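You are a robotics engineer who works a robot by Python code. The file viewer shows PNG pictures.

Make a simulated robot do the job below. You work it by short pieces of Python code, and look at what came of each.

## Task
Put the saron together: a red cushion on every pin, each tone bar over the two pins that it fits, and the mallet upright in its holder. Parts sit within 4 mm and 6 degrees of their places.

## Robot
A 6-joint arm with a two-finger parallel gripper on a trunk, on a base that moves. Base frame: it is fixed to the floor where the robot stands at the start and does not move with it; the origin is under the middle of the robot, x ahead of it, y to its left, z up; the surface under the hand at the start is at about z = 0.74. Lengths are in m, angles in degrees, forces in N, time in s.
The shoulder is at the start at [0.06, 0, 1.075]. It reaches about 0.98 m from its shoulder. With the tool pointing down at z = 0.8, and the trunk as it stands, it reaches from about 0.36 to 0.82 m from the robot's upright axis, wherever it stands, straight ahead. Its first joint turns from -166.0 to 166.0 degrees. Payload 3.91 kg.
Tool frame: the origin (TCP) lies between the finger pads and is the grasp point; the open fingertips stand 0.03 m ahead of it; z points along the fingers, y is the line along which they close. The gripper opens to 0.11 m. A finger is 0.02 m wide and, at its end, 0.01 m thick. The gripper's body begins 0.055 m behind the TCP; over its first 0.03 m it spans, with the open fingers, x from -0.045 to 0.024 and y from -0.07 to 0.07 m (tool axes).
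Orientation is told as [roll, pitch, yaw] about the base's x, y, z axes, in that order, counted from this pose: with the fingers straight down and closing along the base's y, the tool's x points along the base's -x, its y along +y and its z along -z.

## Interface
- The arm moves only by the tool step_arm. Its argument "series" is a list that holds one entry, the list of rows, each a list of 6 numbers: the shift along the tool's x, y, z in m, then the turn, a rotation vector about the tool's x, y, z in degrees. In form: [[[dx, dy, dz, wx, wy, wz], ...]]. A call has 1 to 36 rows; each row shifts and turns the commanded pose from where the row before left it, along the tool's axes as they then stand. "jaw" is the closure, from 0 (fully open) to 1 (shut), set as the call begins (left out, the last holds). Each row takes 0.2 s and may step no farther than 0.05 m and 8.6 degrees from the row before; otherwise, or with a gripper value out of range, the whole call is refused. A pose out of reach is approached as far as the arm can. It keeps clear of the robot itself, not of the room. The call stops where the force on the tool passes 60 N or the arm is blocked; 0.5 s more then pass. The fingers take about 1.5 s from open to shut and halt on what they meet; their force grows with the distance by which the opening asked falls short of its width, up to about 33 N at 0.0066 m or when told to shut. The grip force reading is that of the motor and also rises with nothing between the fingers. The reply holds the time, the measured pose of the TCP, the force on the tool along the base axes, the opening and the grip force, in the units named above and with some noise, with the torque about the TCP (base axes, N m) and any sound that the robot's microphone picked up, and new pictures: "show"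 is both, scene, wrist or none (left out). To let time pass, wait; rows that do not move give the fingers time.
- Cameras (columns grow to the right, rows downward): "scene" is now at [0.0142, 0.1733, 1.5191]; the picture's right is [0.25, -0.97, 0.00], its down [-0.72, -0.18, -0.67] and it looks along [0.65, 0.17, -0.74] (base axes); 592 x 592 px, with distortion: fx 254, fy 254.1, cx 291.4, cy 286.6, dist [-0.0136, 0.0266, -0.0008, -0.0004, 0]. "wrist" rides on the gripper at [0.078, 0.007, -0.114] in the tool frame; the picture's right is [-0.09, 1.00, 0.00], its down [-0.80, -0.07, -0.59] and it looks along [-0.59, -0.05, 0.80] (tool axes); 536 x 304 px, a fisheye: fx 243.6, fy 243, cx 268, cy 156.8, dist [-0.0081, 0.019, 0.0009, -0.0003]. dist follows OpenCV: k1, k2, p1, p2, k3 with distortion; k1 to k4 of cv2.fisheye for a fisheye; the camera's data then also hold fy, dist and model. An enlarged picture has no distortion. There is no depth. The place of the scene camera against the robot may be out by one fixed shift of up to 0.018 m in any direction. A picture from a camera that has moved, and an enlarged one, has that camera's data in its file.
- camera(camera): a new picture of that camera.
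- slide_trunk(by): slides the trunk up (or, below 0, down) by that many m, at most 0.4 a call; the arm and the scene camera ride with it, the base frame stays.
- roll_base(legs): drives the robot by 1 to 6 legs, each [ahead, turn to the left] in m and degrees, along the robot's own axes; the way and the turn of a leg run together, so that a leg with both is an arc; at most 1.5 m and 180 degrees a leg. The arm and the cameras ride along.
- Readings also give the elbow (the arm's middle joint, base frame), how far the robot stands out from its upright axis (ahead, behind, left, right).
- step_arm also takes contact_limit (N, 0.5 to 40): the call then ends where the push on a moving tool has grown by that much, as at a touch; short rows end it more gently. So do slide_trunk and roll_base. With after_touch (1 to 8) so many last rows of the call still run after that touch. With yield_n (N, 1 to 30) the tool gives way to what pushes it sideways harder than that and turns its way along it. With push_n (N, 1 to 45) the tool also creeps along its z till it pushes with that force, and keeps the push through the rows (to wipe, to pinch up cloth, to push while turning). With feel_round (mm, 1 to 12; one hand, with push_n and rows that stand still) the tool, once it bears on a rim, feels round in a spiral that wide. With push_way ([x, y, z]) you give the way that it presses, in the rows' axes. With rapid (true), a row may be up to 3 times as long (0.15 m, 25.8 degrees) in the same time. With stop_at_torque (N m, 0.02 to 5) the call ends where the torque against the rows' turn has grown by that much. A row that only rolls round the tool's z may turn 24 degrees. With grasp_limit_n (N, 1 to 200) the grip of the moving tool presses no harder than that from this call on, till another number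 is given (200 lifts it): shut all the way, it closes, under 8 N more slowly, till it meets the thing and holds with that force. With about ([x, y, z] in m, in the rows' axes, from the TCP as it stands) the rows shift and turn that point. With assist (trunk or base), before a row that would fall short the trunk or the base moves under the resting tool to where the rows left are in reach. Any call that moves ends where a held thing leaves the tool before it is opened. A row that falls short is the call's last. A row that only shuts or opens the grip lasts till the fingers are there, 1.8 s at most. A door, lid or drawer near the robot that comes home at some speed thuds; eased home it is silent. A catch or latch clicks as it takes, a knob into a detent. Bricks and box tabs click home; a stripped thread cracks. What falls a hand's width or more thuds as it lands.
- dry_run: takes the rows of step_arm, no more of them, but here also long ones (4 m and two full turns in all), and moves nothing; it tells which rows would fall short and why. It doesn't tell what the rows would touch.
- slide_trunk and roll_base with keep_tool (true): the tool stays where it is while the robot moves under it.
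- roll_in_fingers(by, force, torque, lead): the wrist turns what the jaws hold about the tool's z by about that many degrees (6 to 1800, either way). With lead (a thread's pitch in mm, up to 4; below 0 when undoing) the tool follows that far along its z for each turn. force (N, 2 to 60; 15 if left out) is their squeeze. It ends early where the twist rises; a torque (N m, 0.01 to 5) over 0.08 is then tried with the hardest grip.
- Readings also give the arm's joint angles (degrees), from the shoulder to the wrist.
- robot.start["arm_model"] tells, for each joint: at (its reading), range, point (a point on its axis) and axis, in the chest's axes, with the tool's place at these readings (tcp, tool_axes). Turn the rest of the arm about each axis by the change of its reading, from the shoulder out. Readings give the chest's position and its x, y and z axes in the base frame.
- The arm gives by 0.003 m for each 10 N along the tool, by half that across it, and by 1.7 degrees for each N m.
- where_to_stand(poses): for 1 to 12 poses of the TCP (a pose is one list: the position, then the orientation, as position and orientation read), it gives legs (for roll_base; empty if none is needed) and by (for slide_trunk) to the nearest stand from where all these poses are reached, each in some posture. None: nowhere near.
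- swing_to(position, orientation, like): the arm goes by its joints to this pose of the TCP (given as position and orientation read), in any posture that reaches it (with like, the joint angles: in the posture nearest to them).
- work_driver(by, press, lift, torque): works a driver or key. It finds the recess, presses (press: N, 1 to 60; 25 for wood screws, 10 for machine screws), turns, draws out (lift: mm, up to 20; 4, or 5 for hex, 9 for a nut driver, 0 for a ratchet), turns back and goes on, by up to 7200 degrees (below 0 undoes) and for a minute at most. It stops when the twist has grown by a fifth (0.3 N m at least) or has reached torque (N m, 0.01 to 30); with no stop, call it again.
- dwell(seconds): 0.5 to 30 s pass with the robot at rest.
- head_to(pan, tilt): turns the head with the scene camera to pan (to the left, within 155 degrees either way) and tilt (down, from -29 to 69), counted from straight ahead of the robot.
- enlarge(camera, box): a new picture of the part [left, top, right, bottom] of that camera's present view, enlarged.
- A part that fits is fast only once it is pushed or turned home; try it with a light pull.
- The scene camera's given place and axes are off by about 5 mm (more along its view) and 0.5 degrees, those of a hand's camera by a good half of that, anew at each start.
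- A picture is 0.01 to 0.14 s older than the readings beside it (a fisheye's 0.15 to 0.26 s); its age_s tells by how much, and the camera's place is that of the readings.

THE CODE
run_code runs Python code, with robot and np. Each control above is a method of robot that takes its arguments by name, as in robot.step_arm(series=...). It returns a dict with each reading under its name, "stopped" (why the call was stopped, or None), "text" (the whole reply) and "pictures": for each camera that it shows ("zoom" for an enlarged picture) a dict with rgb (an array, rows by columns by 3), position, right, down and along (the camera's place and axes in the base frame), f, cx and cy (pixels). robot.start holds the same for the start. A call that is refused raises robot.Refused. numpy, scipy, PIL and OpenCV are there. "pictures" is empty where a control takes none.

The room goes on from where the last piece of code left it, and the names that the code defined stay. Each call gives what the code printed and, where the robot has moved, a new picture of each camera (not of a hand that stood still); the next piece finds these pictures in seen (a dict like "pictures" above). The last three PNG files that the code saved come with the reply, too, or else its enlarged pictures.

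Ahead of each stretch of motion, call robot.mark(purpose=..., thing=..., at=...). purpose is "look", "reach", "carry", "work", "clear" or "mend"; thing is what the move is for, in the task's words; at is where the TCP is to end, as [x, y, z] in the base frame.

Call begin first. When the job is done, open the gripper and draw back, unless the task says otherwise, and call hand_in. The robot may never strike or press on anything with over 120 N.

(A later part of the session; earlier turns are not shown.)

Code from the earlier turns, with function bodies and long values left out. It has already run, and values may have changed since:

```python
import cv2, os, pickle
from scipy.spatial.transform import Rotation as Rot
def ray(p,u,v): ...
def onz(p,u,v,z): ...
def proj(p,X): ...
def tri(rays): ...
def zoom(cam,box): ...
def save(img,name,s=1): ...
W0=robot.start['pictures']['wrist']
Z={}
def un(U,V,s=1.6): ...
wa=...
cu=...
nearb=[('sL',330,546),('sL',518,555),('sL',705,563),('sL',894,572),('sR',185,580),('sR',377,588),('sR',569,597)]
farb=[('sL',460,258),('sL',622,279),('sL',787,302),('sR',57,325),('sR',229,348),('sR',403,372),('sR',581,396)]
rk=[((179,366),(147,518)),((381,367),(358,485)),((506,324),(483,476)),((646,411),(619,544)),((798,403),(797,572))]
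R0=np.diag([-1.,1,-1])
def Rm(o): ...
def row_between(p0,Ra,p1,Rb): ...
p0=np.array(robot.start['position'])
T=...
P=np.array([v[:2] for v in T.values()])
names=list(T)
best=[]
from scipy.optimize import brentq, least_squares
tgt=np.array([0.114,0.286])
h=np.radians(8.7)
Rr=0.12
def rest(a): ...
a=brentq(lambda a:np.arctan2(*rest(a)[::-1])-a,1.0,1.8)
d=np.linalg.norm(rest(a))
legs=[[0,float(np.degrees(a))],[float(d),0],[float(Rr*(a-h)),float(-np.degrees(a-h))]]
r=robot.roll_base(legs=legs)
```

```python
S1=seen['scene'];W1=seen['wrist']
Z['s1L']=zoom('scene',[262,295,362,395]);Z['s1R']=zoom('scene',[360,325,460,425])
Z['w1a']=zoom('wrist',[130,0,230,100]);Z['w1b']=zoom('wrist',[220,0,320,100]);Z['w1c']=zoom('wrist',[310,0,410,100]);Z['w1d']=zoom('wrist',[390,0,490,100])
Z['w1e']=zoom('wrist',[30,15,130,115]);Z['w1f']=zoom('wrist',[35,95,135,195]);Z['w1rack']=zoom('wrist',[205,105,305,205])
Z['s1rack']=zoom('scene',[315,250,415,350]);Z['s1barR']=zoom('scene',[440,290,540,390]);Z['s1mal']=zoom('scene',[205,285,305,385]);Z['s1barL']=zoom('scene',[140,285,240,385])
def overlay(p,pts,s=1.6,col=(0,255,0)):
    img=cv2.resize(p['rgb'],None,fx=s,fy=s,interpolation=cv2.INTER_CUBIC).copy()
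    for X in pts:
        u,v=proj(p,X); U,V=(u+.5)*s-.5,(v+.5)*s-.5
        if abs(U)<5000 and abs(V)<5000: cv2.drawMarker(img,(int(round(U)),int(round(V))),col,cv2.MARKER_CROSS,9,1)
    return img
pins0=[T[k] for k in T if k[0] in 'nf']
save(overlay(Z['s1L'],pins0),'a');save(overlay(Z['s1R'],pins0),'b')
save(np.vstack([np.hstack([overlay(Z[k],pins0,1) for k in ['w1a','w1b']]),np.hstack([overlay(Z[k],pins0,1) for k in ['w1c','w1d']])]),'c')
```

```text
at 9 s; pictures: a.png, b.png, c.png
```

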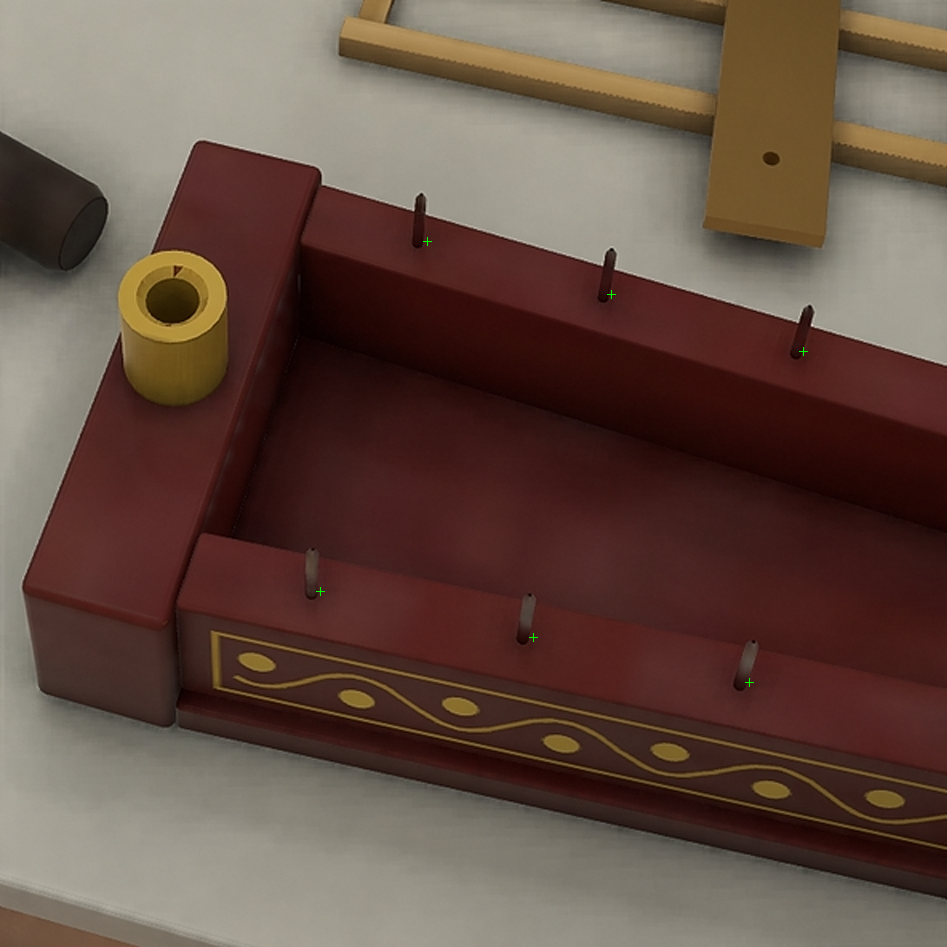

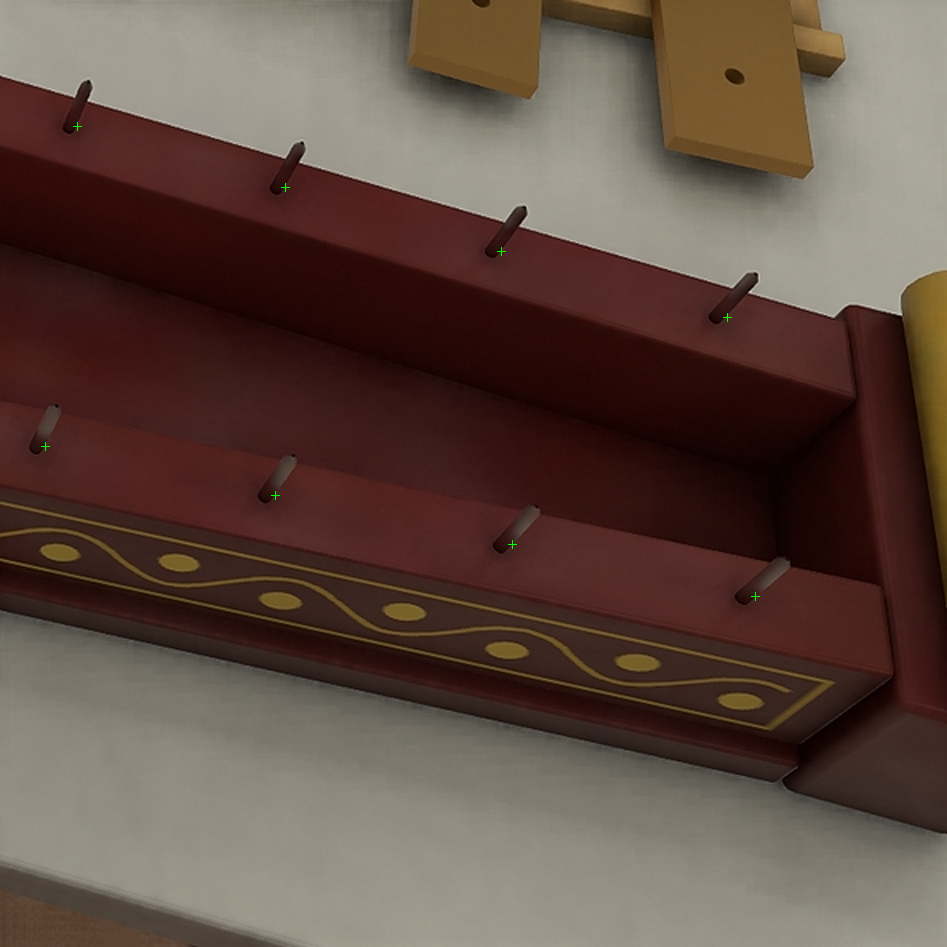

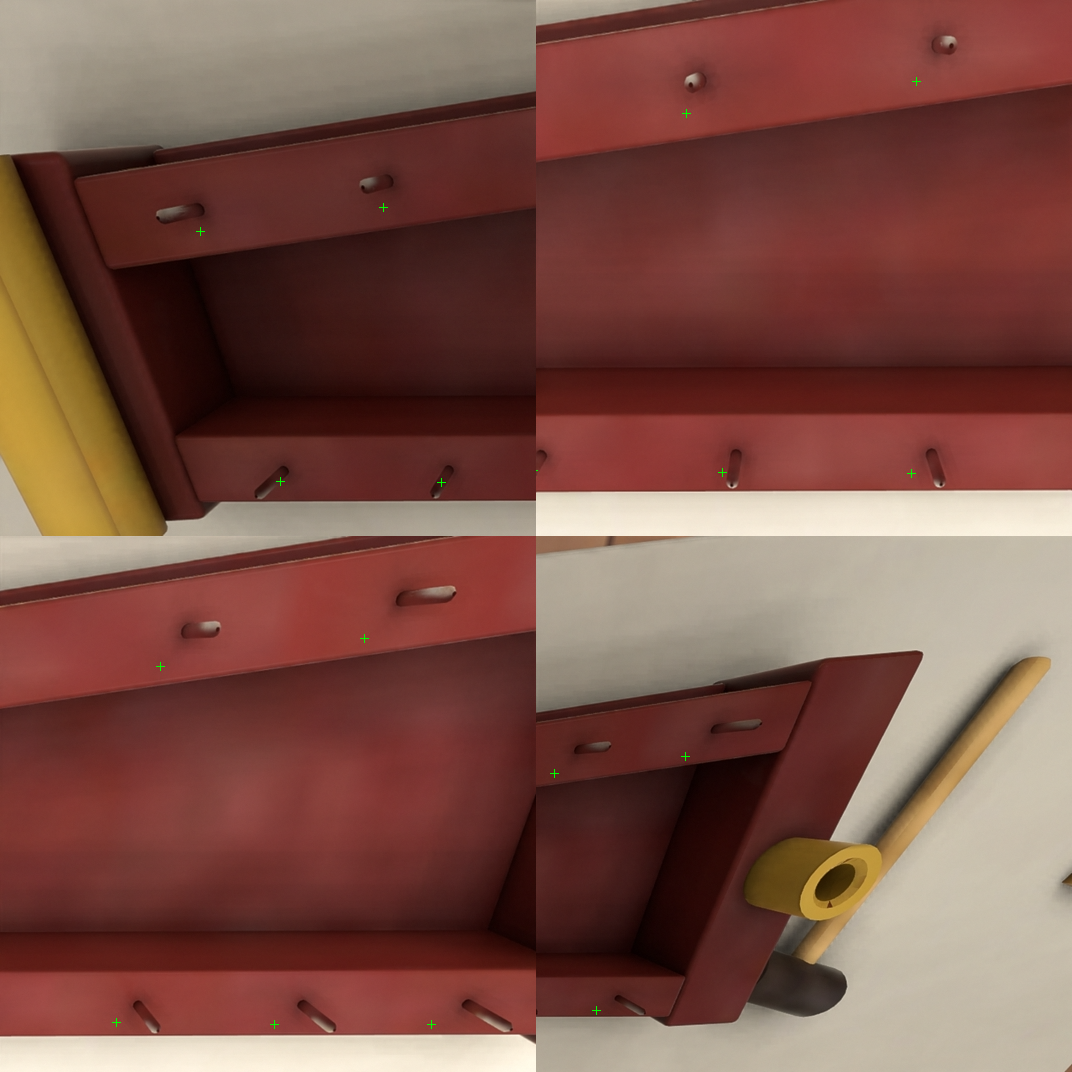

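```python
for k in ['s1L','s1R','w1a','w1b','w1c']: print(k,Z[k]['position'],Z[k]['along'],Z[k]['right'])
save(np.hstack([Z['w1e']['rgb'],Z['w1f']['rgb']]),'a',1.6)
save(np.hstack([Z['s1rack']['rgb'],Z['s1barR']['rgb']]),'b',1.6)
save(Z['w1rack'],'c',1.6)
```

```text
s1L [0.089  0.4817 1.5192] [ 0.6129  0.2763 -0.7403] [ 0.4105 -0.9119 -0.0005]
s1R [0.089  0.4817 1.5192] [ 0.6129  0.2763 -0.7403] [ 0.4105 -0.9119 -0.0005]
w1a [0.4501 0.3801 1.1685] [ 0.5894  0.0475 -0.8065] [-0.0833  0.9965 -0.0022]
w1b [0.4501 0.3801 1.1685] [ 0.5894  0.0475 -0.8065] [-0.0833  0.9965 -0.0022]
w1c [0.4501 0.3801 1.1685] [ 0.5894  0.0475 -0.8065] [-0.0833  0.9965 -0.0022]
at 9 s; pictures: a.png, b.png, c.png
```

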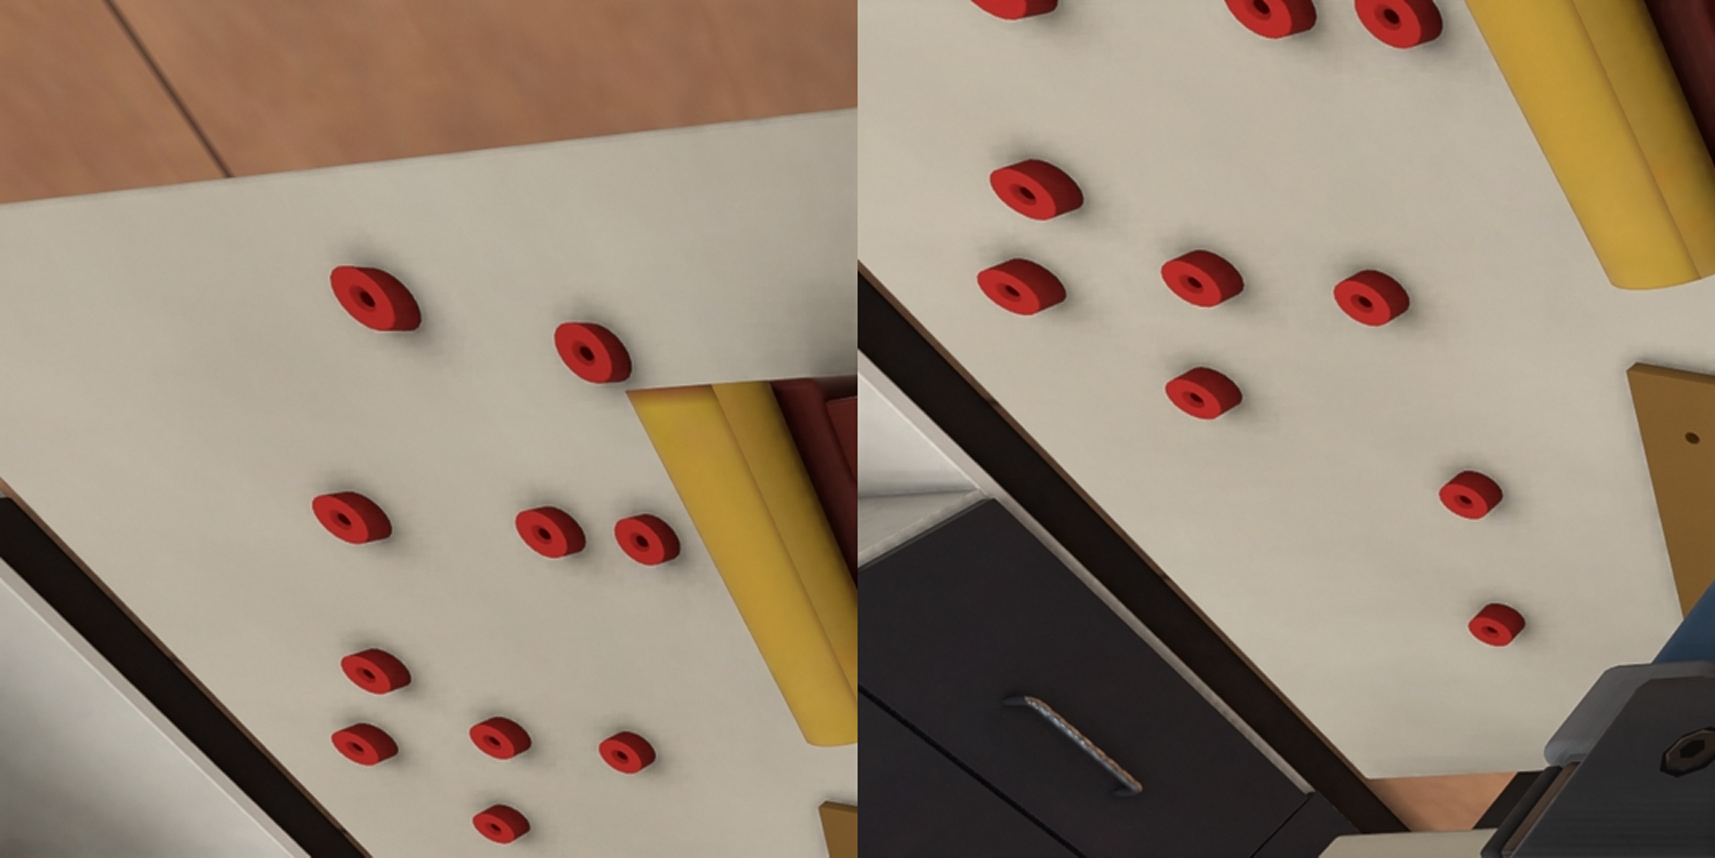

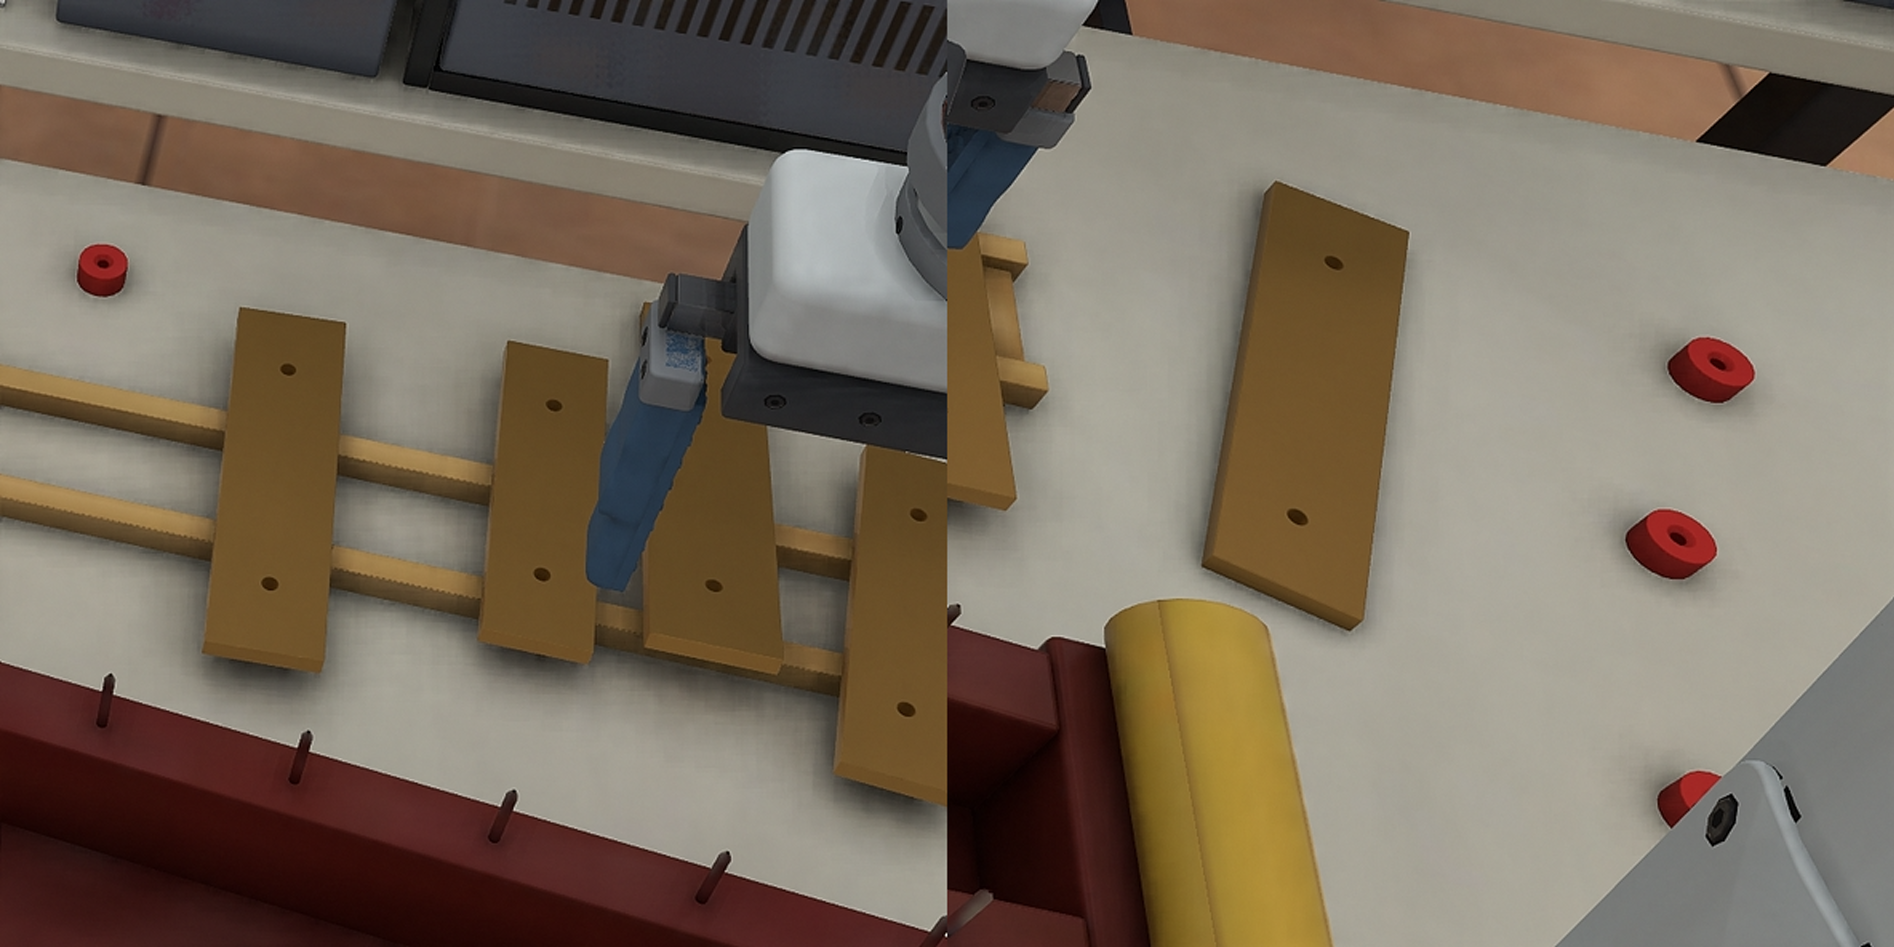

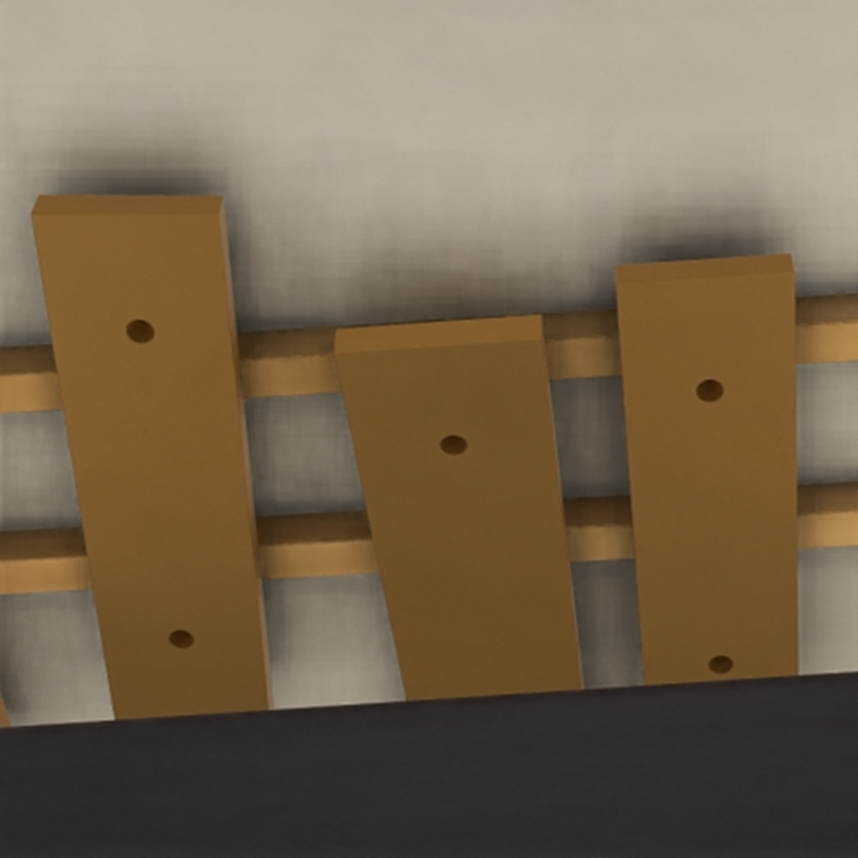

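```python
OBS=[]
def add(pic,pts,s=1.6,off=(0,0),sig=0.6):
    p=Z[pic] if isinstance(pic,str) else pic
    cam='scene' if p['position'][2]>1.4 else 'wrist'
    for n,(U,V) in pts.items():
        u,v=un(U-off[0],V-off[1],s); OBS.append(dict(p={k:v_ for k,v_ in p.items() if k!='rgb'},cam=cam,n=n,uv=np.array([u,v]),sig=sig,key=cam+str(np.round(p['position'],4))))
add('sL',dict(n0=(308,496),n1=(501,503),n2=(693,512),n3=(886,520),f0=(441,204),f1=(608,226),f2=(778,249),r1n=(833,169)),sig=1)
add('sR',dict(n4=(181,529),n5=(377,537),n6=(575,546),f3=(51,272),f4=(226,295),f5=(405,318),f6=(586,342),r2n=(175,132),r3n=(318,121),r4n=(475,199),r4f=(506,46),r5n=(680,231),r5f=(681,37)),sig=1)
add('s1L',dict(n0=(312,549),n1=(529,594),n2=(754,641),f0=(421,194),f1=(612,249),f2=(809,306),r1n=(771,158),hold=(173,294)),sig=1)
add('s1R',dict(n3=(57,406),n4=(293,455),n5=(537,506),n6=(788,559),f3=(88,81),f4=(302,142),f5=(525,207),f6=(756,273),r5n=(734,75)),sig=1)
add('w1a',dict(n6=(158,218),n5=(362,187),f6=(256,496),f5=(434,497)),s=1,sig=1)
add('w1b',dict(n4=(155,84),n3=(415,45),f4=(197,486),f3=(405,485)),s=1,sig=1)
add('w1c',dict(n2=(218,93),n1=(454,57),f2=(157,495),f1=(334,494),f0=(511,493)),s=1,sig=1)
add('w1d',dict(n0=(225,187),hold=(305,346)),s=1,sig=1)
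add('mal',dict(hold=(617,355)),sig=1)
add('wA',{'c%d'%k:v for k,v in {**wa,10:(111,657)}.items()},sig=1)
add('cush',{'c%d'%k:v for k,v in cu.items()},sig=1)
add('w1e',dict(c1=(367,298),c2=(586,353),c3=(343,519),c4=(544,534),c5=(642,541),c7=(367,674),c10=(357,746),c8=(493,740),c9=(621,755),c11=(494,826)),sig=1)
add('w1f',dict(c7=(1026,192),c10=(1012,291),c8=(1194,282),c9=(1365,301),c11=(1196,398),c12=(1465,498),c13=(1492,629),bRn=(1692,437)),off=(857.6,0),sig=1)
add('s1rack',dict(c14=(103,263),r1f=(288,369),r1n=(269,583),r2f=(554,405),r2n=(542,574),r3n=(713,585),r4f=(919,514),r4n=(906,709)))
add('s1barR',dict(bRf=(1334,262),bRn=(1297,517),c13=(1717,363),c12=(1677,538)),off=(947.2,0))
add('barR',dict(bRf=(369,226),bRn=(311,421),r5f=(19,180),r5n=(17,372)))
add('rack',dict(c14=(47,309),**{'r%d%s'%(i+1,e):rk[i][j] for i in range(5) for j,e in enumerate('fn')}))
add('w1rack',dict(r4n=(140,331),r4f=(181,638),r3n=(453,444),r2n=(709,390),r2f=(720,664)))
def Cm(p): return np.stack([p['right'],p['down'],p['along']],1)
def ortho(M):
    U,_,Vt=np.linalg.svd(M);return U@Vt
CAL={'scene':np.zeros(6),'wrist':np.zeros(6)}
def cor(p,cam=None,d=None,e=None):
    cam=cam or ('scene' if p['position'][2]>1.4 else 'wrist')
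    d=CAL[cam] if d is None else d
    C=ortho(Cm(p)); pos=p['position']+C@d[:3]; C=C@Rot.from_rotvec(d[3:]).as_matrix()
    if e is not None: pos=pos+e[:3]; C=Rot.from_rotvec(e[3:]).as_matrix()@C
    q=dict(p);q.update(position=pos,right=C[:,0],down=C[:,1],along=C[:,2]);return q
def BA(obs,extra=None,verbose=True,psig=(0.0004,0.0008)):
    from collections import defaultdict
    by=defaultdict(set)
    for o in obs: by[o['n']].add(o['key'])
    names=[n for n in by if len(by[n])>1]; obs=[o for o in obs if o['n'] in names]
    keys=sorted({o['key'] for o in obs})
    X0=[tri([ray(cor(o['p'],o['cam']),*o['uv']) for o in obs if o['n']==n])[0] for n in names]
    x0=np.r_[CAL['scene'],CAL['wrist'],np.zeros(6*len(keys)),np.ravel(X0)]
    ni=np.array([names.index(o['n']) for o in obs]);ki=np.array([keys.index(o['key']) for o in obs]);ci=np.array([o['cam']=='wrist' for o in obs]).astype(int)
    Cs=np.array([ortho(Cm(o['p'])) for o in obs]);Ps=np.array([o['p']['position'] for o in obs])
    ds=np.array([Cs[i].T@ray(o['p'],*o['uv'])[1] for i,o in enumerate(obs)]);xy=ds[:,:2]/ds[:,2:];w=np.array([o['p']['f']/o['sig'] for o in obs])
    def un_(x): return x[:12].reshape(2,6),x[12:12+6*len(keys)].reshape(-1,6),x[12+6*len(keys):].reshape(-1,3)
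    def rep(x):
        cal,E,X=un_(x)
        pos=Ps+np.einsum('nij,nj->ni',Cs,cal[ci,:3])+E[ki,:3]
        C=Rot.from_rotvec(E[:,3:]).as_matrix()[ki]@Cs@Rot.from_rotvec(cal[:,3:]).as_matrix()[ci]
        c=np.einsum('nji,nj->ni',C,X[ni]-pos)
        return (c[:,:2]/c[:,2:]-xy)*w[:,None]
    def f(x):
        cal,E,X=un_(x)
        res=[rep(x).ravel(),cal[0]/np.r_[[.012]*3,[.008]*3],cal[1]/np.r_[[.003]*3,[.005]*3],(E/np.r_[[psig[0]]*3,[psig[1]]*3]).ravel()]
        if extra: res.append(extra(dict(zip(names,X))))
        return np.concatenate(res)
    s=least_squares(f,x0,x_scale=0.001,loss='soft_l1',f_scale=2)
    cal,E,X=un_(s.x); rr=rep(s.x)
    if verbose:
        cov=np.linalg.inv(s.jac.T@s.jac);sd=np.sqrt(np.diag(cov))
        print('rms',rr.std(),'worst',[(obs[i]['n'],obs[i]['cam'],np.round(rr[i],1)) for i in np.argsort(-np.linalg.norm(rr,axis=1))[:4]])
        for i,c in enumerate(['scene','wrist']): print(c,cal[i,:3]*1e3,np.degrees(cal[i,3:]),'sd',np.round(sd[6*i:6*i+3]*1e3,1),np.round(np.degrees(sd[6*i+3:6*i+6]),2))
        print('pose res mm',np.round(np.abs(E[:,:3]).max(0)*1e3,2),'deg',np.round(np.degrees(np.abs(E[:,3:]).max(0)),2))
    return cal,dict(zip(keys,E)),dict(zip(names,X))
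def flat(X):
    zp=np.array([X[n][2] for n in X if n[0] in 'nf' and len(n)==2]);zc=np.array([X[n][2] for n in X if n[0]=='c'])
    return np.r_[(zp-zp.mean())/0.0003,(zc-zc.mean())/0.0003]
cal,EE,PT=BA(OBS,flat)
CAL['scene'],CAL['wrist']=cal
for n in sorted(PT): print(n,PT[n])
print([round(np.linalg.norm(PT['n%d'%i]-PT['f%d'%i]),4) for i in range(7)])
print({k:round(np.linalg.norm(PT[k+'n']-PT[k+'f']),4) for k in ['r1','r2','r4','r5','bR'] if k+'f' in PT})
```

```text
rms 0.3477147396701791 worst [('n1', 'scene', array([-1.3,  0.2])), ('f5', 'scene', array([-0.6, -1.1])), ('c11', 'wrist', array([0.7, 0.8])), ('f5', 'wrist', array([-0.8, -0.6]))]
scene [ -4.8715  -2.4824 -12.0212] [-0.2616 -0.1129 -0.2223] sd [2.6 3.2 2.8] [0.12 0.1  0.1 ]
wrist [-0.0177 -0.1748  0.725 ] [-0.0224 -0.085   0.1064] sd [2.8 2.9 3. ] [0.12 0.1  0.11]
pose res mm [0.38 0.1  0.18] deg [0.02 0.02 0.01]
bRf [0.8758 0.0686 0.7437]
bRn [0.7446 0.085  0.7438]
c1 [ 0.4692 -0.0455  0.7461]
c10 [ 0.6892 -0.1909  0.7461]
c11 [ 0.7394 -0.141   0.7461]
c12 [ 0.79   -0.0385  0.7461]
c13 [ 0.882  -0.0616  0.7461]
c14 [0.8315 0.6624 0.7461]
c2 [0.4813 0.0391 0.7461]
c3 [ 0.5607 -0.1147  0.7461]
c4 [ 0.5598 -0.0192  0.7461]
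c5 [0.5593 0.0282 0.7461]
c6 [0.5556 0.0842 0.7461]
c7 [ 0.6421 -0.1548  0.7462]
c8 [ 0.6781 -0.1081  0.7461]
c9 [ 0.6817 -0.0379  0.7461]
f0 [0.5466 0.6404 0.8456]
f1 [0.5525 0.5725 0.8456]
f2 [0.5584 0.5045 0.8455]
f3 [0.5641 0.4366 0.8456]
f4 [0.57   0.369  0.8456]
f5 [0.5761 0.3009 0.8455]
f6 [0.5815 0.2329 0.8456]
hold [0.4669 0.6969 0.857 ]
n0 [0.4077 0.6203 0.8456]
n1 [0.4216 0.5535 0.8456]
n2 [0.4354 0.4867 0.8456]
n3 [0.4491 0.4198 0.8456]
n4 [0.4628 0.3532 0.8456]
n5 [0.4767 0.2862 0.8456]
n6 [0.4905 0.2195 0.8455]
r1f [0.7934 0.5664 0.7577]
r1n [0.6796 0.5408 0.7585]
r2f [0.8193 0.458  0.7591]
r2n [0.7286 0.443  0.7592]
r3n [0.7465 0.3807 0.7646]
r4f [0.8221 0.3104 0.7591]
r4n [0.723  0.303  0.7587]
r5n [0.7273 0.2129 0.7583]
[np.float64(0.1404), np.float64(0.1322), np.float64(0.1242), np.float64(0.1162), np.float64(0.1083), np.float64(0.1004), np.float64(0.0919)]
{'r1': np.float64(0.1167), 'r2': np.float64(0.0919), 'r4': np.float64(0.0994), 'bR': np.float64(0.1323)}
at 9 s; pictures: none, as the robot has not moved
```

```python
def key_(p): return ('scene' if p['position'][2]>1.4 else 'wrist')+str(np.round(p['position'],4))
def C_(k):
    p=Z[k] if isinstance(k,str) else k
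    return cor(p,e=EE.get(key_(p)))
def redness(rgb):
    a=rgb.astype(float); return (a[...,0]-0.5*(a[...,1]+a[...,2]))/(a.sum(2)/3+10)
from skimage import measure as _m
```

```text
Traceback (most recent call last):
  File "code11", line 8, in <module>
    from skimage import measure as _m
ModuleNotFoundError: No module named 'skimage'
at 9 s; pictures: none, as the robot has not moved
```

```python
from scipy import ndimage as ndi
def outline(p,ctr_uv,thr=28):
    a=p['rgb'].astype(float); m=a[...,0]-0.5*(a[...,1]+a[...,2])
    msk=((m>thr)&(a[...,0]>1.7*a[...,1])).astype(np.uint8)
    msk=ndi.binary_fill_holes(cv2.morphologyEx(msk,cv2.MORPH_CLOSE,np.ones((3,3),np.uint8))).astype(np.uint8)
    cs,_=cv2.findContours(msk,cv2.RETR_EXTERNAL,cv2.CHAIN_APPROX_NONE)
    c=max(cs,key=lambda c:cv2.pointPolygonTest(c,(float(ctr_uv[0]),float(ctr_uv[1])),True))[:,0].astype(float)
    # refine along normals on the green channel / redness
    cs_=ndi.gaussian_filter1d(c,2,axis=0,mode='wrap'); t=np.roll(cs_,-1,0)-np.roll(cs_,1,0); n=np.c_[t[:,1],-t[:,0]]; n/=np.linalg.norm(n,axis=1)[:,None]+1e-9
    n*=np.sign(((cs_-cs_.mean(0))*n).sum(1))[:,None]
    s=np.arange(-4,4.01,0.25); g=ndi.gaussian_filter(a[...,1],0.7)
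    P=cs_[:,None]+n[:,None]*s[None,:,None]; v=ndi.map_coordinates(g,[P[...,1],P[...,0]],order=1,mode='nearest')
    dv=np.abs(np.gradient(v,axis=1)); w=np.clip(dv-0.5*dv.max(1,keepdims=True),0,None); off=(w*s).sum(1)/(w.sum(1)+1e-9)
    return cs_+n*off[:,None]
TH=np.linspace(0,2*np.pi,180,endpoint=False)
def cyl_res(p,pts,c,R,H,A=np.eye(3)):
    ring=np.c_[np.cos(TH),np.sin(TH),0*TH]*R
    uv=proj(p,np.r_[ring,ring+[0,0,H]]@A.T+c)
    ctr=uv.mean(0); D=np.c_[np.cos(TH),np.sin(TH)]
    hsup=((uv-ctr)@D.T).max(0)
    return (((pts-ctr)@D.T)-hsup).max(1)
data=[]
for k,ns in [('wA',['c1','c2','c4','c5','c9']),('cush',['c1','c2','c4','c5','c9']),('w1e',['c1','c4','c5','c9'])]:
    for n in ns:
        p=C_(k); data.append((p,n,outline(p,proj(p,PT[n]))[::2]))
ns=['c1','c2','c4','c5','c9']
def f(x):
    return np.concatenate([cyl_res(p,pts,np.r_[x[3+2*ns.index(n):5+2*ns.index(n)],x[2]],x[0],x[1]) for p,n,pts in data])
s=least_squares(f,np.r_[0.011,0.011,0.735,np.ravel([PT[n][:2] for n in ns])],x_scale=0.001,loss='soft_l1')
print('R,H,z0',s.x[:3],'rms',s.fun.std()); print(s.x[3:].reshape(-1,2)-[PT[n][:2] for n in ns])
def TR(*a):
    X,e=tri([ray(C_(k),*un(U,V,s)) for k,U,V,s in a]); return X,round(max(e),4)
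print('pin base',TR(('s1R',741,597,1.6),('w1a',198,210,1),('sR',569,594,1.6)),TR(('s1R',716,317,1.6),('w1a',283,472,1),('sR',581,393,1.6)))
print('roll near cap', [onz(C_('sR'),*un(789,637),z) for z in (.84,.85,.86)])
print('end block near-right bottom',onz(C_('sR'),*un(797,777),0.735))
img=[]
for k in ['w1e','w1a']: img.append(Z[k]['rgb'])
Z['s1roll']=zoom('scene',[420,330,520,430]);Z['w1roll']=zoom('wrist',[70,10,180,120])
save(Z['s1roll'],'a',1.6);save(Z['w1roll'],'b',1.6)
```

```text
R,H,z0 [0.0109 0.0118 0.7358] rms 0.22466171365435902
[[ 0.     -0.0002]
 [-0.     -0.    ]
 [-0.     -0.0001]
 [ 0.0001 -0.0003]
 [ 0.0001 -0.0001]]
pin base (array([0.4907, 0.2196, 0.8156]), np.float64(0.0003)) (array([0.5821, 0.2325, 0.8152]), np.float64(0.0004))
roll near cap [array([0.476 , 0.1429, 0.84  ]), array([0.4692, 0.1434, 0.85  ]), array([0.4624, 0.1439, 0.86  ])]
end block near-right bottom [0.487  0.1268 0.735 ]
at 9 s; pictures: a.png, b.png
```

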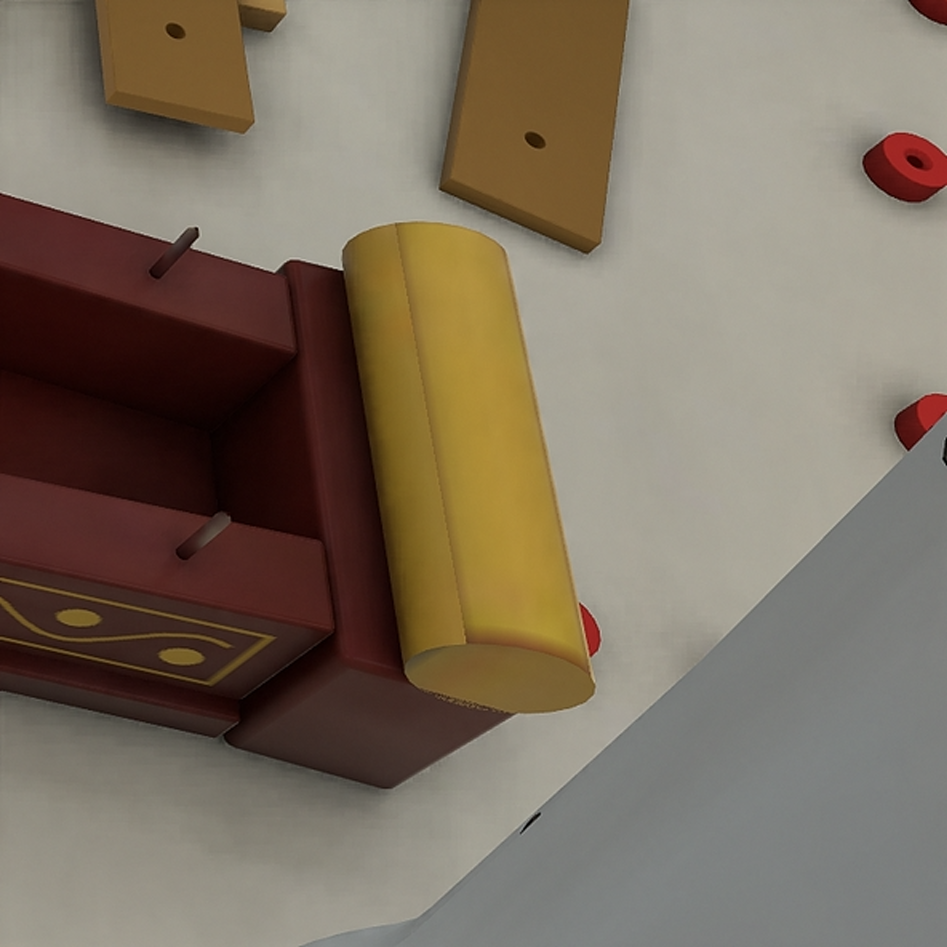

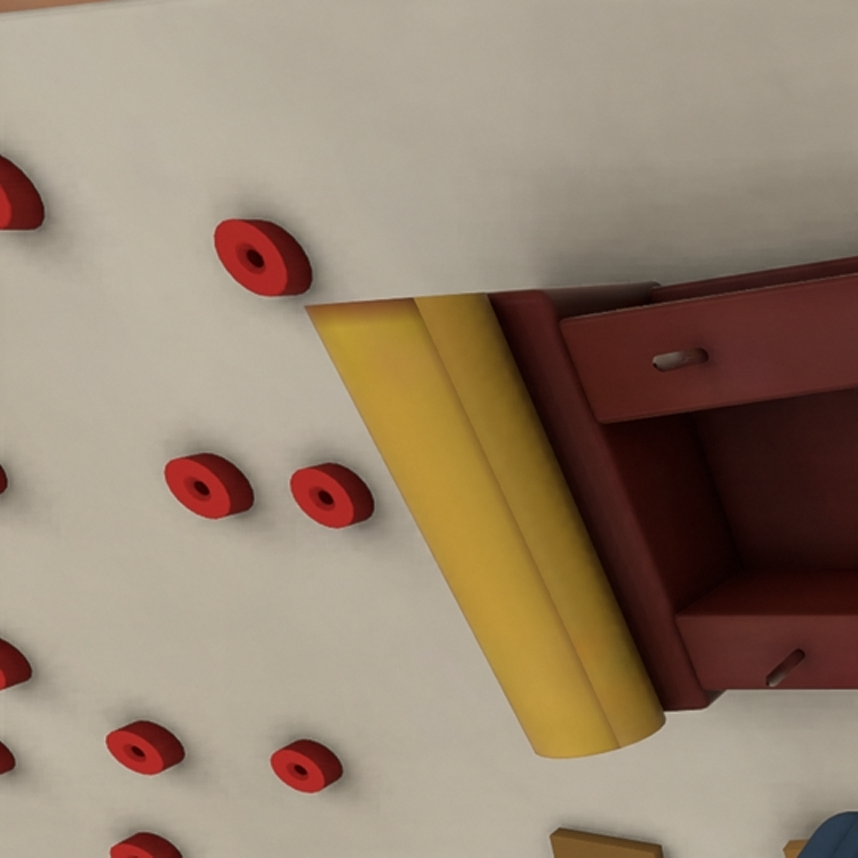

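```python
print(TR(('sR',789,637,1.6),('s1roll',500,678,1.6)))
Z['fL0']=zoom('wrist',[150,105,210,165]);Z['fR0']=zoom('wrist',[328,92,388,152])
save(np.hstack([Z['fL0']['rgb'],Z['fR0']['rgb']]),'a',1.6)
for i in range(4):
    r=robot.camera(camera='wrist'); print(r.get('position'),r.get('orientation'),r['pictures']['wrist']['position'],r['pictures']['wrist']['along'],r.get('width'))
print(r['text'])
```

```text
(array([0.4816, 0.1426, 0.8311]), np.float64(0.0004))
None None [0.4501 0.3801 1.1685] [ 0.5894  0.0475 -0.8065] None
None None [0.4501 0.3801 1.1685] [ 0.5894  0.0475 -0.8065] None
None None [0.4501 0.3801 1.1685] [ 0.5894  0.0475 -0.8065] None
None None [0.4501 0.3801 1.1685] [ 0.5894  0.0475 -0.8065] None
taken
at 9 s; pictures: a.png
```

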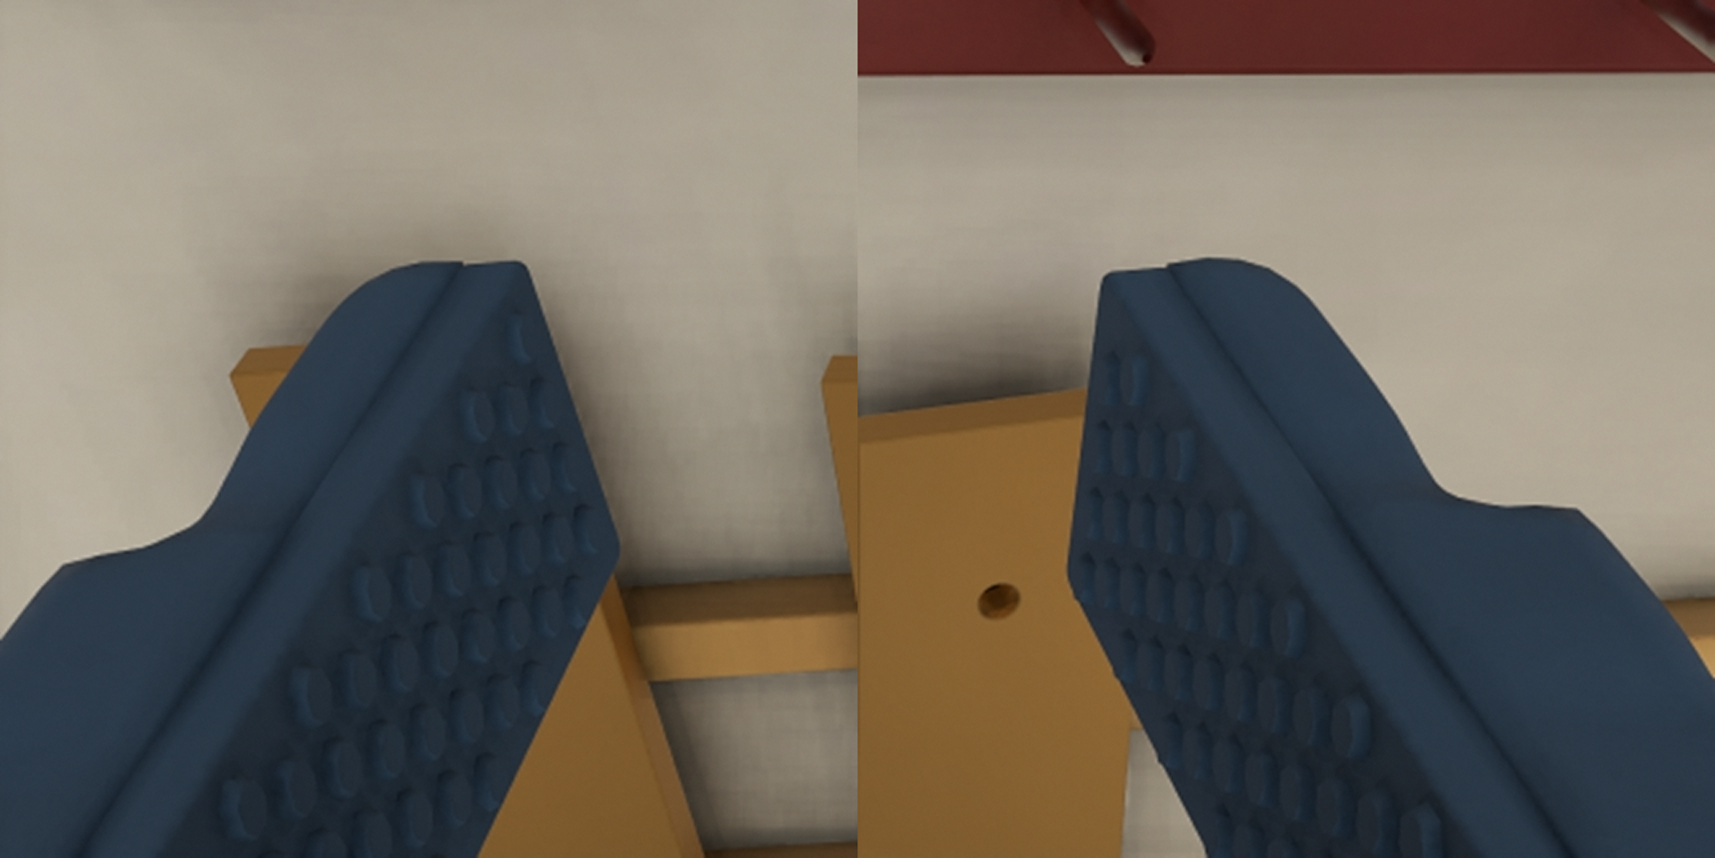

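```python
CT=R0.T@ortho(Cm(W0))      # camera axes in tool frame (as given)
tT=np.array([0.0784,0.0068,-0.1138])
def toolpose(p):
    R=ortho(Cm(p))@CT.T; return np.array(p['position'])-R@tT,R
def intool(p):
    q=cor(p,'wrist'); t,R=toolpose(p); q=dict(q); q.update(position=R.T@(q['position']-t),right=R.T@q['right'],down=R.T@q['down'],along=R.T@q['along']); return q
def eul(R): return Rot.from_matrix(R@R0.T).as_euler('xyz',degrees=True)
print(toolpose(W1)[0],eul(toolpose(W1)[1]))
for k,pts,off in [('fL0',[(524,261),(621,553)],0),('fR0',[(1103,272),(1067,578)],857.6)]:
    q=intool(Z[k])
    for U,V in pts: print(k,onz(q,*un(U-off,V),0.03))
r=robot.dry_run(series=[[[0,0,0,0,0,0]]]); print(r.keys(), r['text'])
```

```text
[0.5281 0.3864 1.0544] [-0.1691  0.2443  9.8265]
fL0 [ 0.0088 -0.0565  0.03  ]
fL0 [-0.0102 -0.0566  0.03  ]
fR0 [0.0087 0.0527 0.03  ]
fR0 [-0.0103  0.0527  0.03  ]
dict_keys(['stopped', 'text', 'every row is in reach', 'pictures']) every row is in reach
at 9 s; pictures: scene, wrist
```

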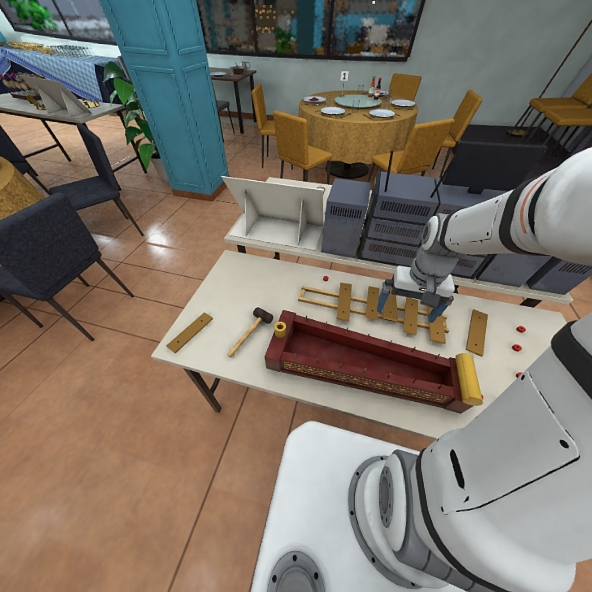

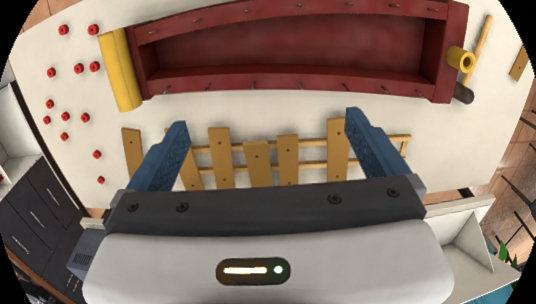

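```python
import inspect
FING=[(Z['fL0'],[un(524,261),un(621,553)]),(Z['fR0'],[un(1103-857.6,272),un(1067-857.6,578)])]
FR=[]
for p,uvs in FING:
    for u,v in uvs: FR.append(np.array([(u-p['cx'])/p['f'],(v-p['cy'])/p['f'],1]))
FR=np.array(FR)
def fingres(d):
    o=tT+CT@d[:3]; D=FR@(CT@Rot.from_rotvec(d[3:]).as_matrix()).T; X=o+D*((0.03-o[2])/D[:,2:])
    return np.array([X[:,0].mean()/0.0003,X[:,1].mean()/0.0002,(X[2:,1].mean()-X[:2,1].mean()-0.110)/0.0008])
def BA(obs,extra=None,verbose=True,psig=(0.0004,0.0008)):
    from collections import defaultdict
    by=defaultdict(set)
    for o in obs: by[o['n']].add(o['key'])
    names=[n for n in by if len(by[n])>1]; obs=[o for o in obs if o['n'] in names]
    keys=sorted({o['key'] for o in obs})
    X0=[tri([ray(cor(o['p'],o['cam']),*o['uv']) for o in obs if o['n']==n])[0] for n in names]
    x0=np.r_[CAL['scene'],CAL['wrist'],np.zeros(6*len(keys)),np.ravel(X0)]
    ni=np.array([names.index(o['n']) for o in obs]);ki=np.array([keys.index(o['key']) for o in obs]);ci=np.array([o['cam']=='wrist' for o in obs]).astype(int)
    Cs=np.array([ortho(Cm(o['p'])) for o in obs]);Ps=np.array([o['p']['position'] for o in obs])
    ds=np.array([Cs[i].T@ray(o['p'],*o['uv'])[1] for i,o in enumerate(obs)]);xy=ds[:,:2]/ds[:,2:];w=np.array([o['p']['f']/o['sig'] for o in obs])
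    def un_(x): return x[:12].reshape(2,6),x[12:12+6*len(keys)].reshape(-1,6),x[12+6*len(keys):].reshape(-1,3)
    def rep(x):
        cal,E,X=un_(x)
        pos=Ps+np.einsum('nij,nj->ni',Cs,cal[ci,:3])+E[ki,:3]
        C=Rot.from_rotvec(E[:,3:]).as_matrix()[ki]@Cs@Rot.from_rotvec(cal[:,3:]).as_matrix()[ci]
        c=np.einsum('nji,nj->ni',C,X[ni]-pos)
        return (c[:,:2]/c[:,2:]-xy)*w[:,None]
    def f(x):
        cal,E,X=un_(x)
        res=[rep(x).ravel(),cal[0]/np.r_[[.012]*3,[.008]*3],cal[1]/np.r_[[.003]*3,[.005]*3],(E/np.r_[[psig[0]]*3,[psig[1]]*3]).ravel(),fingres(cal[1])]
        if extra: res.append(extra(dict(zip(names,X))))
        return np.concatenate(res)
    s=least_squares(f,x0,x_scale=0.001,loss='soft_l1',f_scale=2)
    cal,E,X=un_(s.x); rr=rep(s.x)
    if verbose:
        cov=np.linalg.inv(s.jac.T@s.jac);sd=np.sqrt(np.diag(cov))
        print('rms',rr.std(),'worst',[(obs[i]['n'],obs[i]['cam'],np.round(rr[i],1)) for i in np.argsort(-np.linalg.norm(rr,axis=1))[:4]])
        for i,c in enumerate(['scene','wrist']): print(c,cal[i,:3]*1e3,np.degrees(cal[i,3:]),'sd',np.round(sd[6*i:6*i+3]*1e3,1),np.round(np.degrees(sd[6*i+3:6*i+6]),2))
        print('wrist shift in tool',CT@cal[1,:3]*1e3,'pose res mm',np.round(np.abs(E[:,:3]).max(0)*1e3,2),'deg',np.round(np.degrees(np.abs(E[:,3:]).max(0)),2))
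    return cal,dict(zip(keys,E)),dict(zip(names,X))
cal,EE,PT=BA(OBS,flat); CAL['scene'],CAL['wrist']=cal
print(PT['c9'],PT['f3'])
SH=np.array([0.163,0.3177])
def Ry(yaw,pitch=0,roll=0): return Rm([roll,pitch,yaw])
def now():
    return toolpose(robot.camera(camera='wrist')['pictures']['wrist'])
def curve(pts,rad):
    pts=[np.array(p,float) for p in pts]; out=[pts[0]]
    rads=rad if hasattr(rad,'__len__') else [rad]*(len(pts)-2)
    for i in range(1,len(pts)-1):
        a,b,c=pts[i-1:i+2]; la,lc=np.linalg.norm(a-b),np.linalg.norm(c-b)
        ra=min(rads[i-1],la*(1 if i==1 else .5)); rc=min(rads[i-1],lc*(1 if i==len(pts)-2 else .5))
        A=b+(a-b)/max(la,1e-9)*ra; Cc=b+(c-b)/max(lc,1e-9)*rc
        for t in np.linspace(0,1,16): out.append((1-t)**2*A+2*t*(1-t)*b+t*t*Cc)
    out.append(pts[-1]); out=np.array(out); s=np.r_[0,np.cumsum(np.linalg.norm(np.diff(out,axis=0),axis=1))]
    return out,s
def plan(p0,Ra,pts,Rb=None,rad=0.06,vmax=0.046,acc=0.012,dec=0.008,rot=(0.1,0.9),wmax=8.0,keepout=0.305):
    Rb=Ra if Rb is None else Rb
    P,s=curve([p0]+list(pts),rad); L=s[-1]
    rv=Rot.from_matrix(Ra.T@Rb).as_rotvec(); ang=np.degrees(np.linalg.norm(rv))
    for sc in np.r_[1:0.02:-0.02]:
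        n=1
        while True:
            k=np.arange(n); v=np.minimum(np.minimum(acc*(k+1),dec*(n-k)),vmax*sc)
            if v.sum()>=L: break
            n+=1
        ss=np.cumsum(v)/v.sum()
        t=np.clip((ss-rot[0])/(rot[1]-rot[0]),0,1); t=0.5*t+0.5*(3*t*t-2*t**3)
        if np.diff(np.r_[0,t]).max()*ang<=wmax: break
    Q=np.stack([np.interp(ss*L,s,P[:,i]) for i in range(3)],1)
    Rs=[Ra@Rot.from_rotvec(rv*x).as_matrix() for x in t]
    rows=[];pp,RR=p0,Ra
    for q,Rq in zip(Q,Rs): rows.append([float(x) for x in row_between(pp,RR,q,Rq)]); pp,RR=q,Rq
    return rows,Q,Rs
LOG=[]
def jw(w): return float(np.clip(1-w/0.11,0,1))
def run(rows,**kw):
    r=robot.step_arm(series=[rows],**kw); LOG.append(r); return r
def brief(r):
    return 't %.1f pos %s ori %s F %s w %s gf %s stop %s'%(r['time'],r['position'],r['orientation'],r['force'],r['width'],r['grasp_force'],r['stopped'])
def move(pts,R=None,check=True,width=None,pk={},**kw):
    p0,Ra=now(); rows,Q,Rs=plan(p0,Ra,pts,R,**pk)
    if check:
        d=robot.dry_run(series=[rows])
        if 'every row is in reach' not in d['text']: raise RuntimeError(d['text'])
    if width is not None: kw['jaw']=jw(width)
    r=run(rows,**kw); p1,R1=now()
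    print('%d rows;'%len(rows),brief(r),'| err mm',np.round((p1-Q[-1])*1e3,1),'deg',np.round(Rot.from_matrix(R1@Rs[-1].T).as_rotvec(degrees=True),2))
    return r
ZT=0.7358
c=PT['c9']; hov=np.array([c[0],c[1],ZT+0.03+0.04])
robot.mark(purpose='reach',thing='red cushion',at=[c[0],c[1],ZT+0.032])
r=move([[c[0],c[1],0.93],hov],Ry(8),width=0.042,pk=dict(rad=0.11))
Z['h1']=zoom('wrist',[218,70,318,170]); save(overlay(C_('h1'),[PT['c9']]),'a'); print(r['text'])
```

```text
rms 0.34782685258487017 worst [('n1', 'scene', array([-1.3,  0.2])), ('f5', 'scene', array([-0.6, -1.1])), ('c11', 'wrist', array([0.7, 0.8])), ('f5', 'wrist', array([-0.8, -0.6]))]
scene [ -6.6103  -2.4213 -12.725 ] [-0.2648 -0.1379 -0.2449] sd [1.2 1.7 1.4] [0.12 0.09 0.09]
wrist [ 1.7755 -0.783  -0.6409] [-0.0178 -0.0624  0.0818] sd [0.3 0.4 1.1] [0.12 0.09 0.09]
wrist shift in tool [ 0.8505  1.8575 -0.0518] pose res mm [0.38 0.1  0.17] deg [0.02 0.02 0.01]
[ 0.6803 -0.0357  0.7471] [0.5625 0.4384 0.8466]
17 rows; t 12.7 pos [0.6767, -0.0371, 0.8047] ori [0.1, 0.0, 7.9] F [-0.4, 0.4, -0.2] w 0.0425 gf 0.1 stop None | err mm [-3.3 -1.  -0.1] deg [-0.15  0.01  0.04]
time: 12.7
position: [0.6767, -0.0371, 0.8047]
orientation: [0.1, 0.0, 7.9]
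force: [-0.4, 0.4, -0.2]
ft_torque: [-0.01, 0.02, -0.01]
width: 0.0425
grasp_force: 0.1
joint angles: [44.5, 56.4, 0.0, 82.7, 0.0, 40.9, -42.6]
elbow: [0.4521, 0.1174, 1.2666]
joints allow a turn about the tool's z of: [210.0, -130.0]
trunk travel left (down, up): [-0.5, 0.11]
robot x, y, heading: [0.1025, 0.3071, 10.1]
stands out: [0.566, 0.26, 0.263, 0.497]
chest position: [0.1037, 0.3095, 1.0746]
chest axes: [[0.9854, 0.1705, -0.0001], [-0.1705, 0.9854, 0.0], [0.0001, 0.0, 1.0]]
head pan, tilt: [14.4, 47.7]
at 13 s; pictures: scene, wrist, a.png
```

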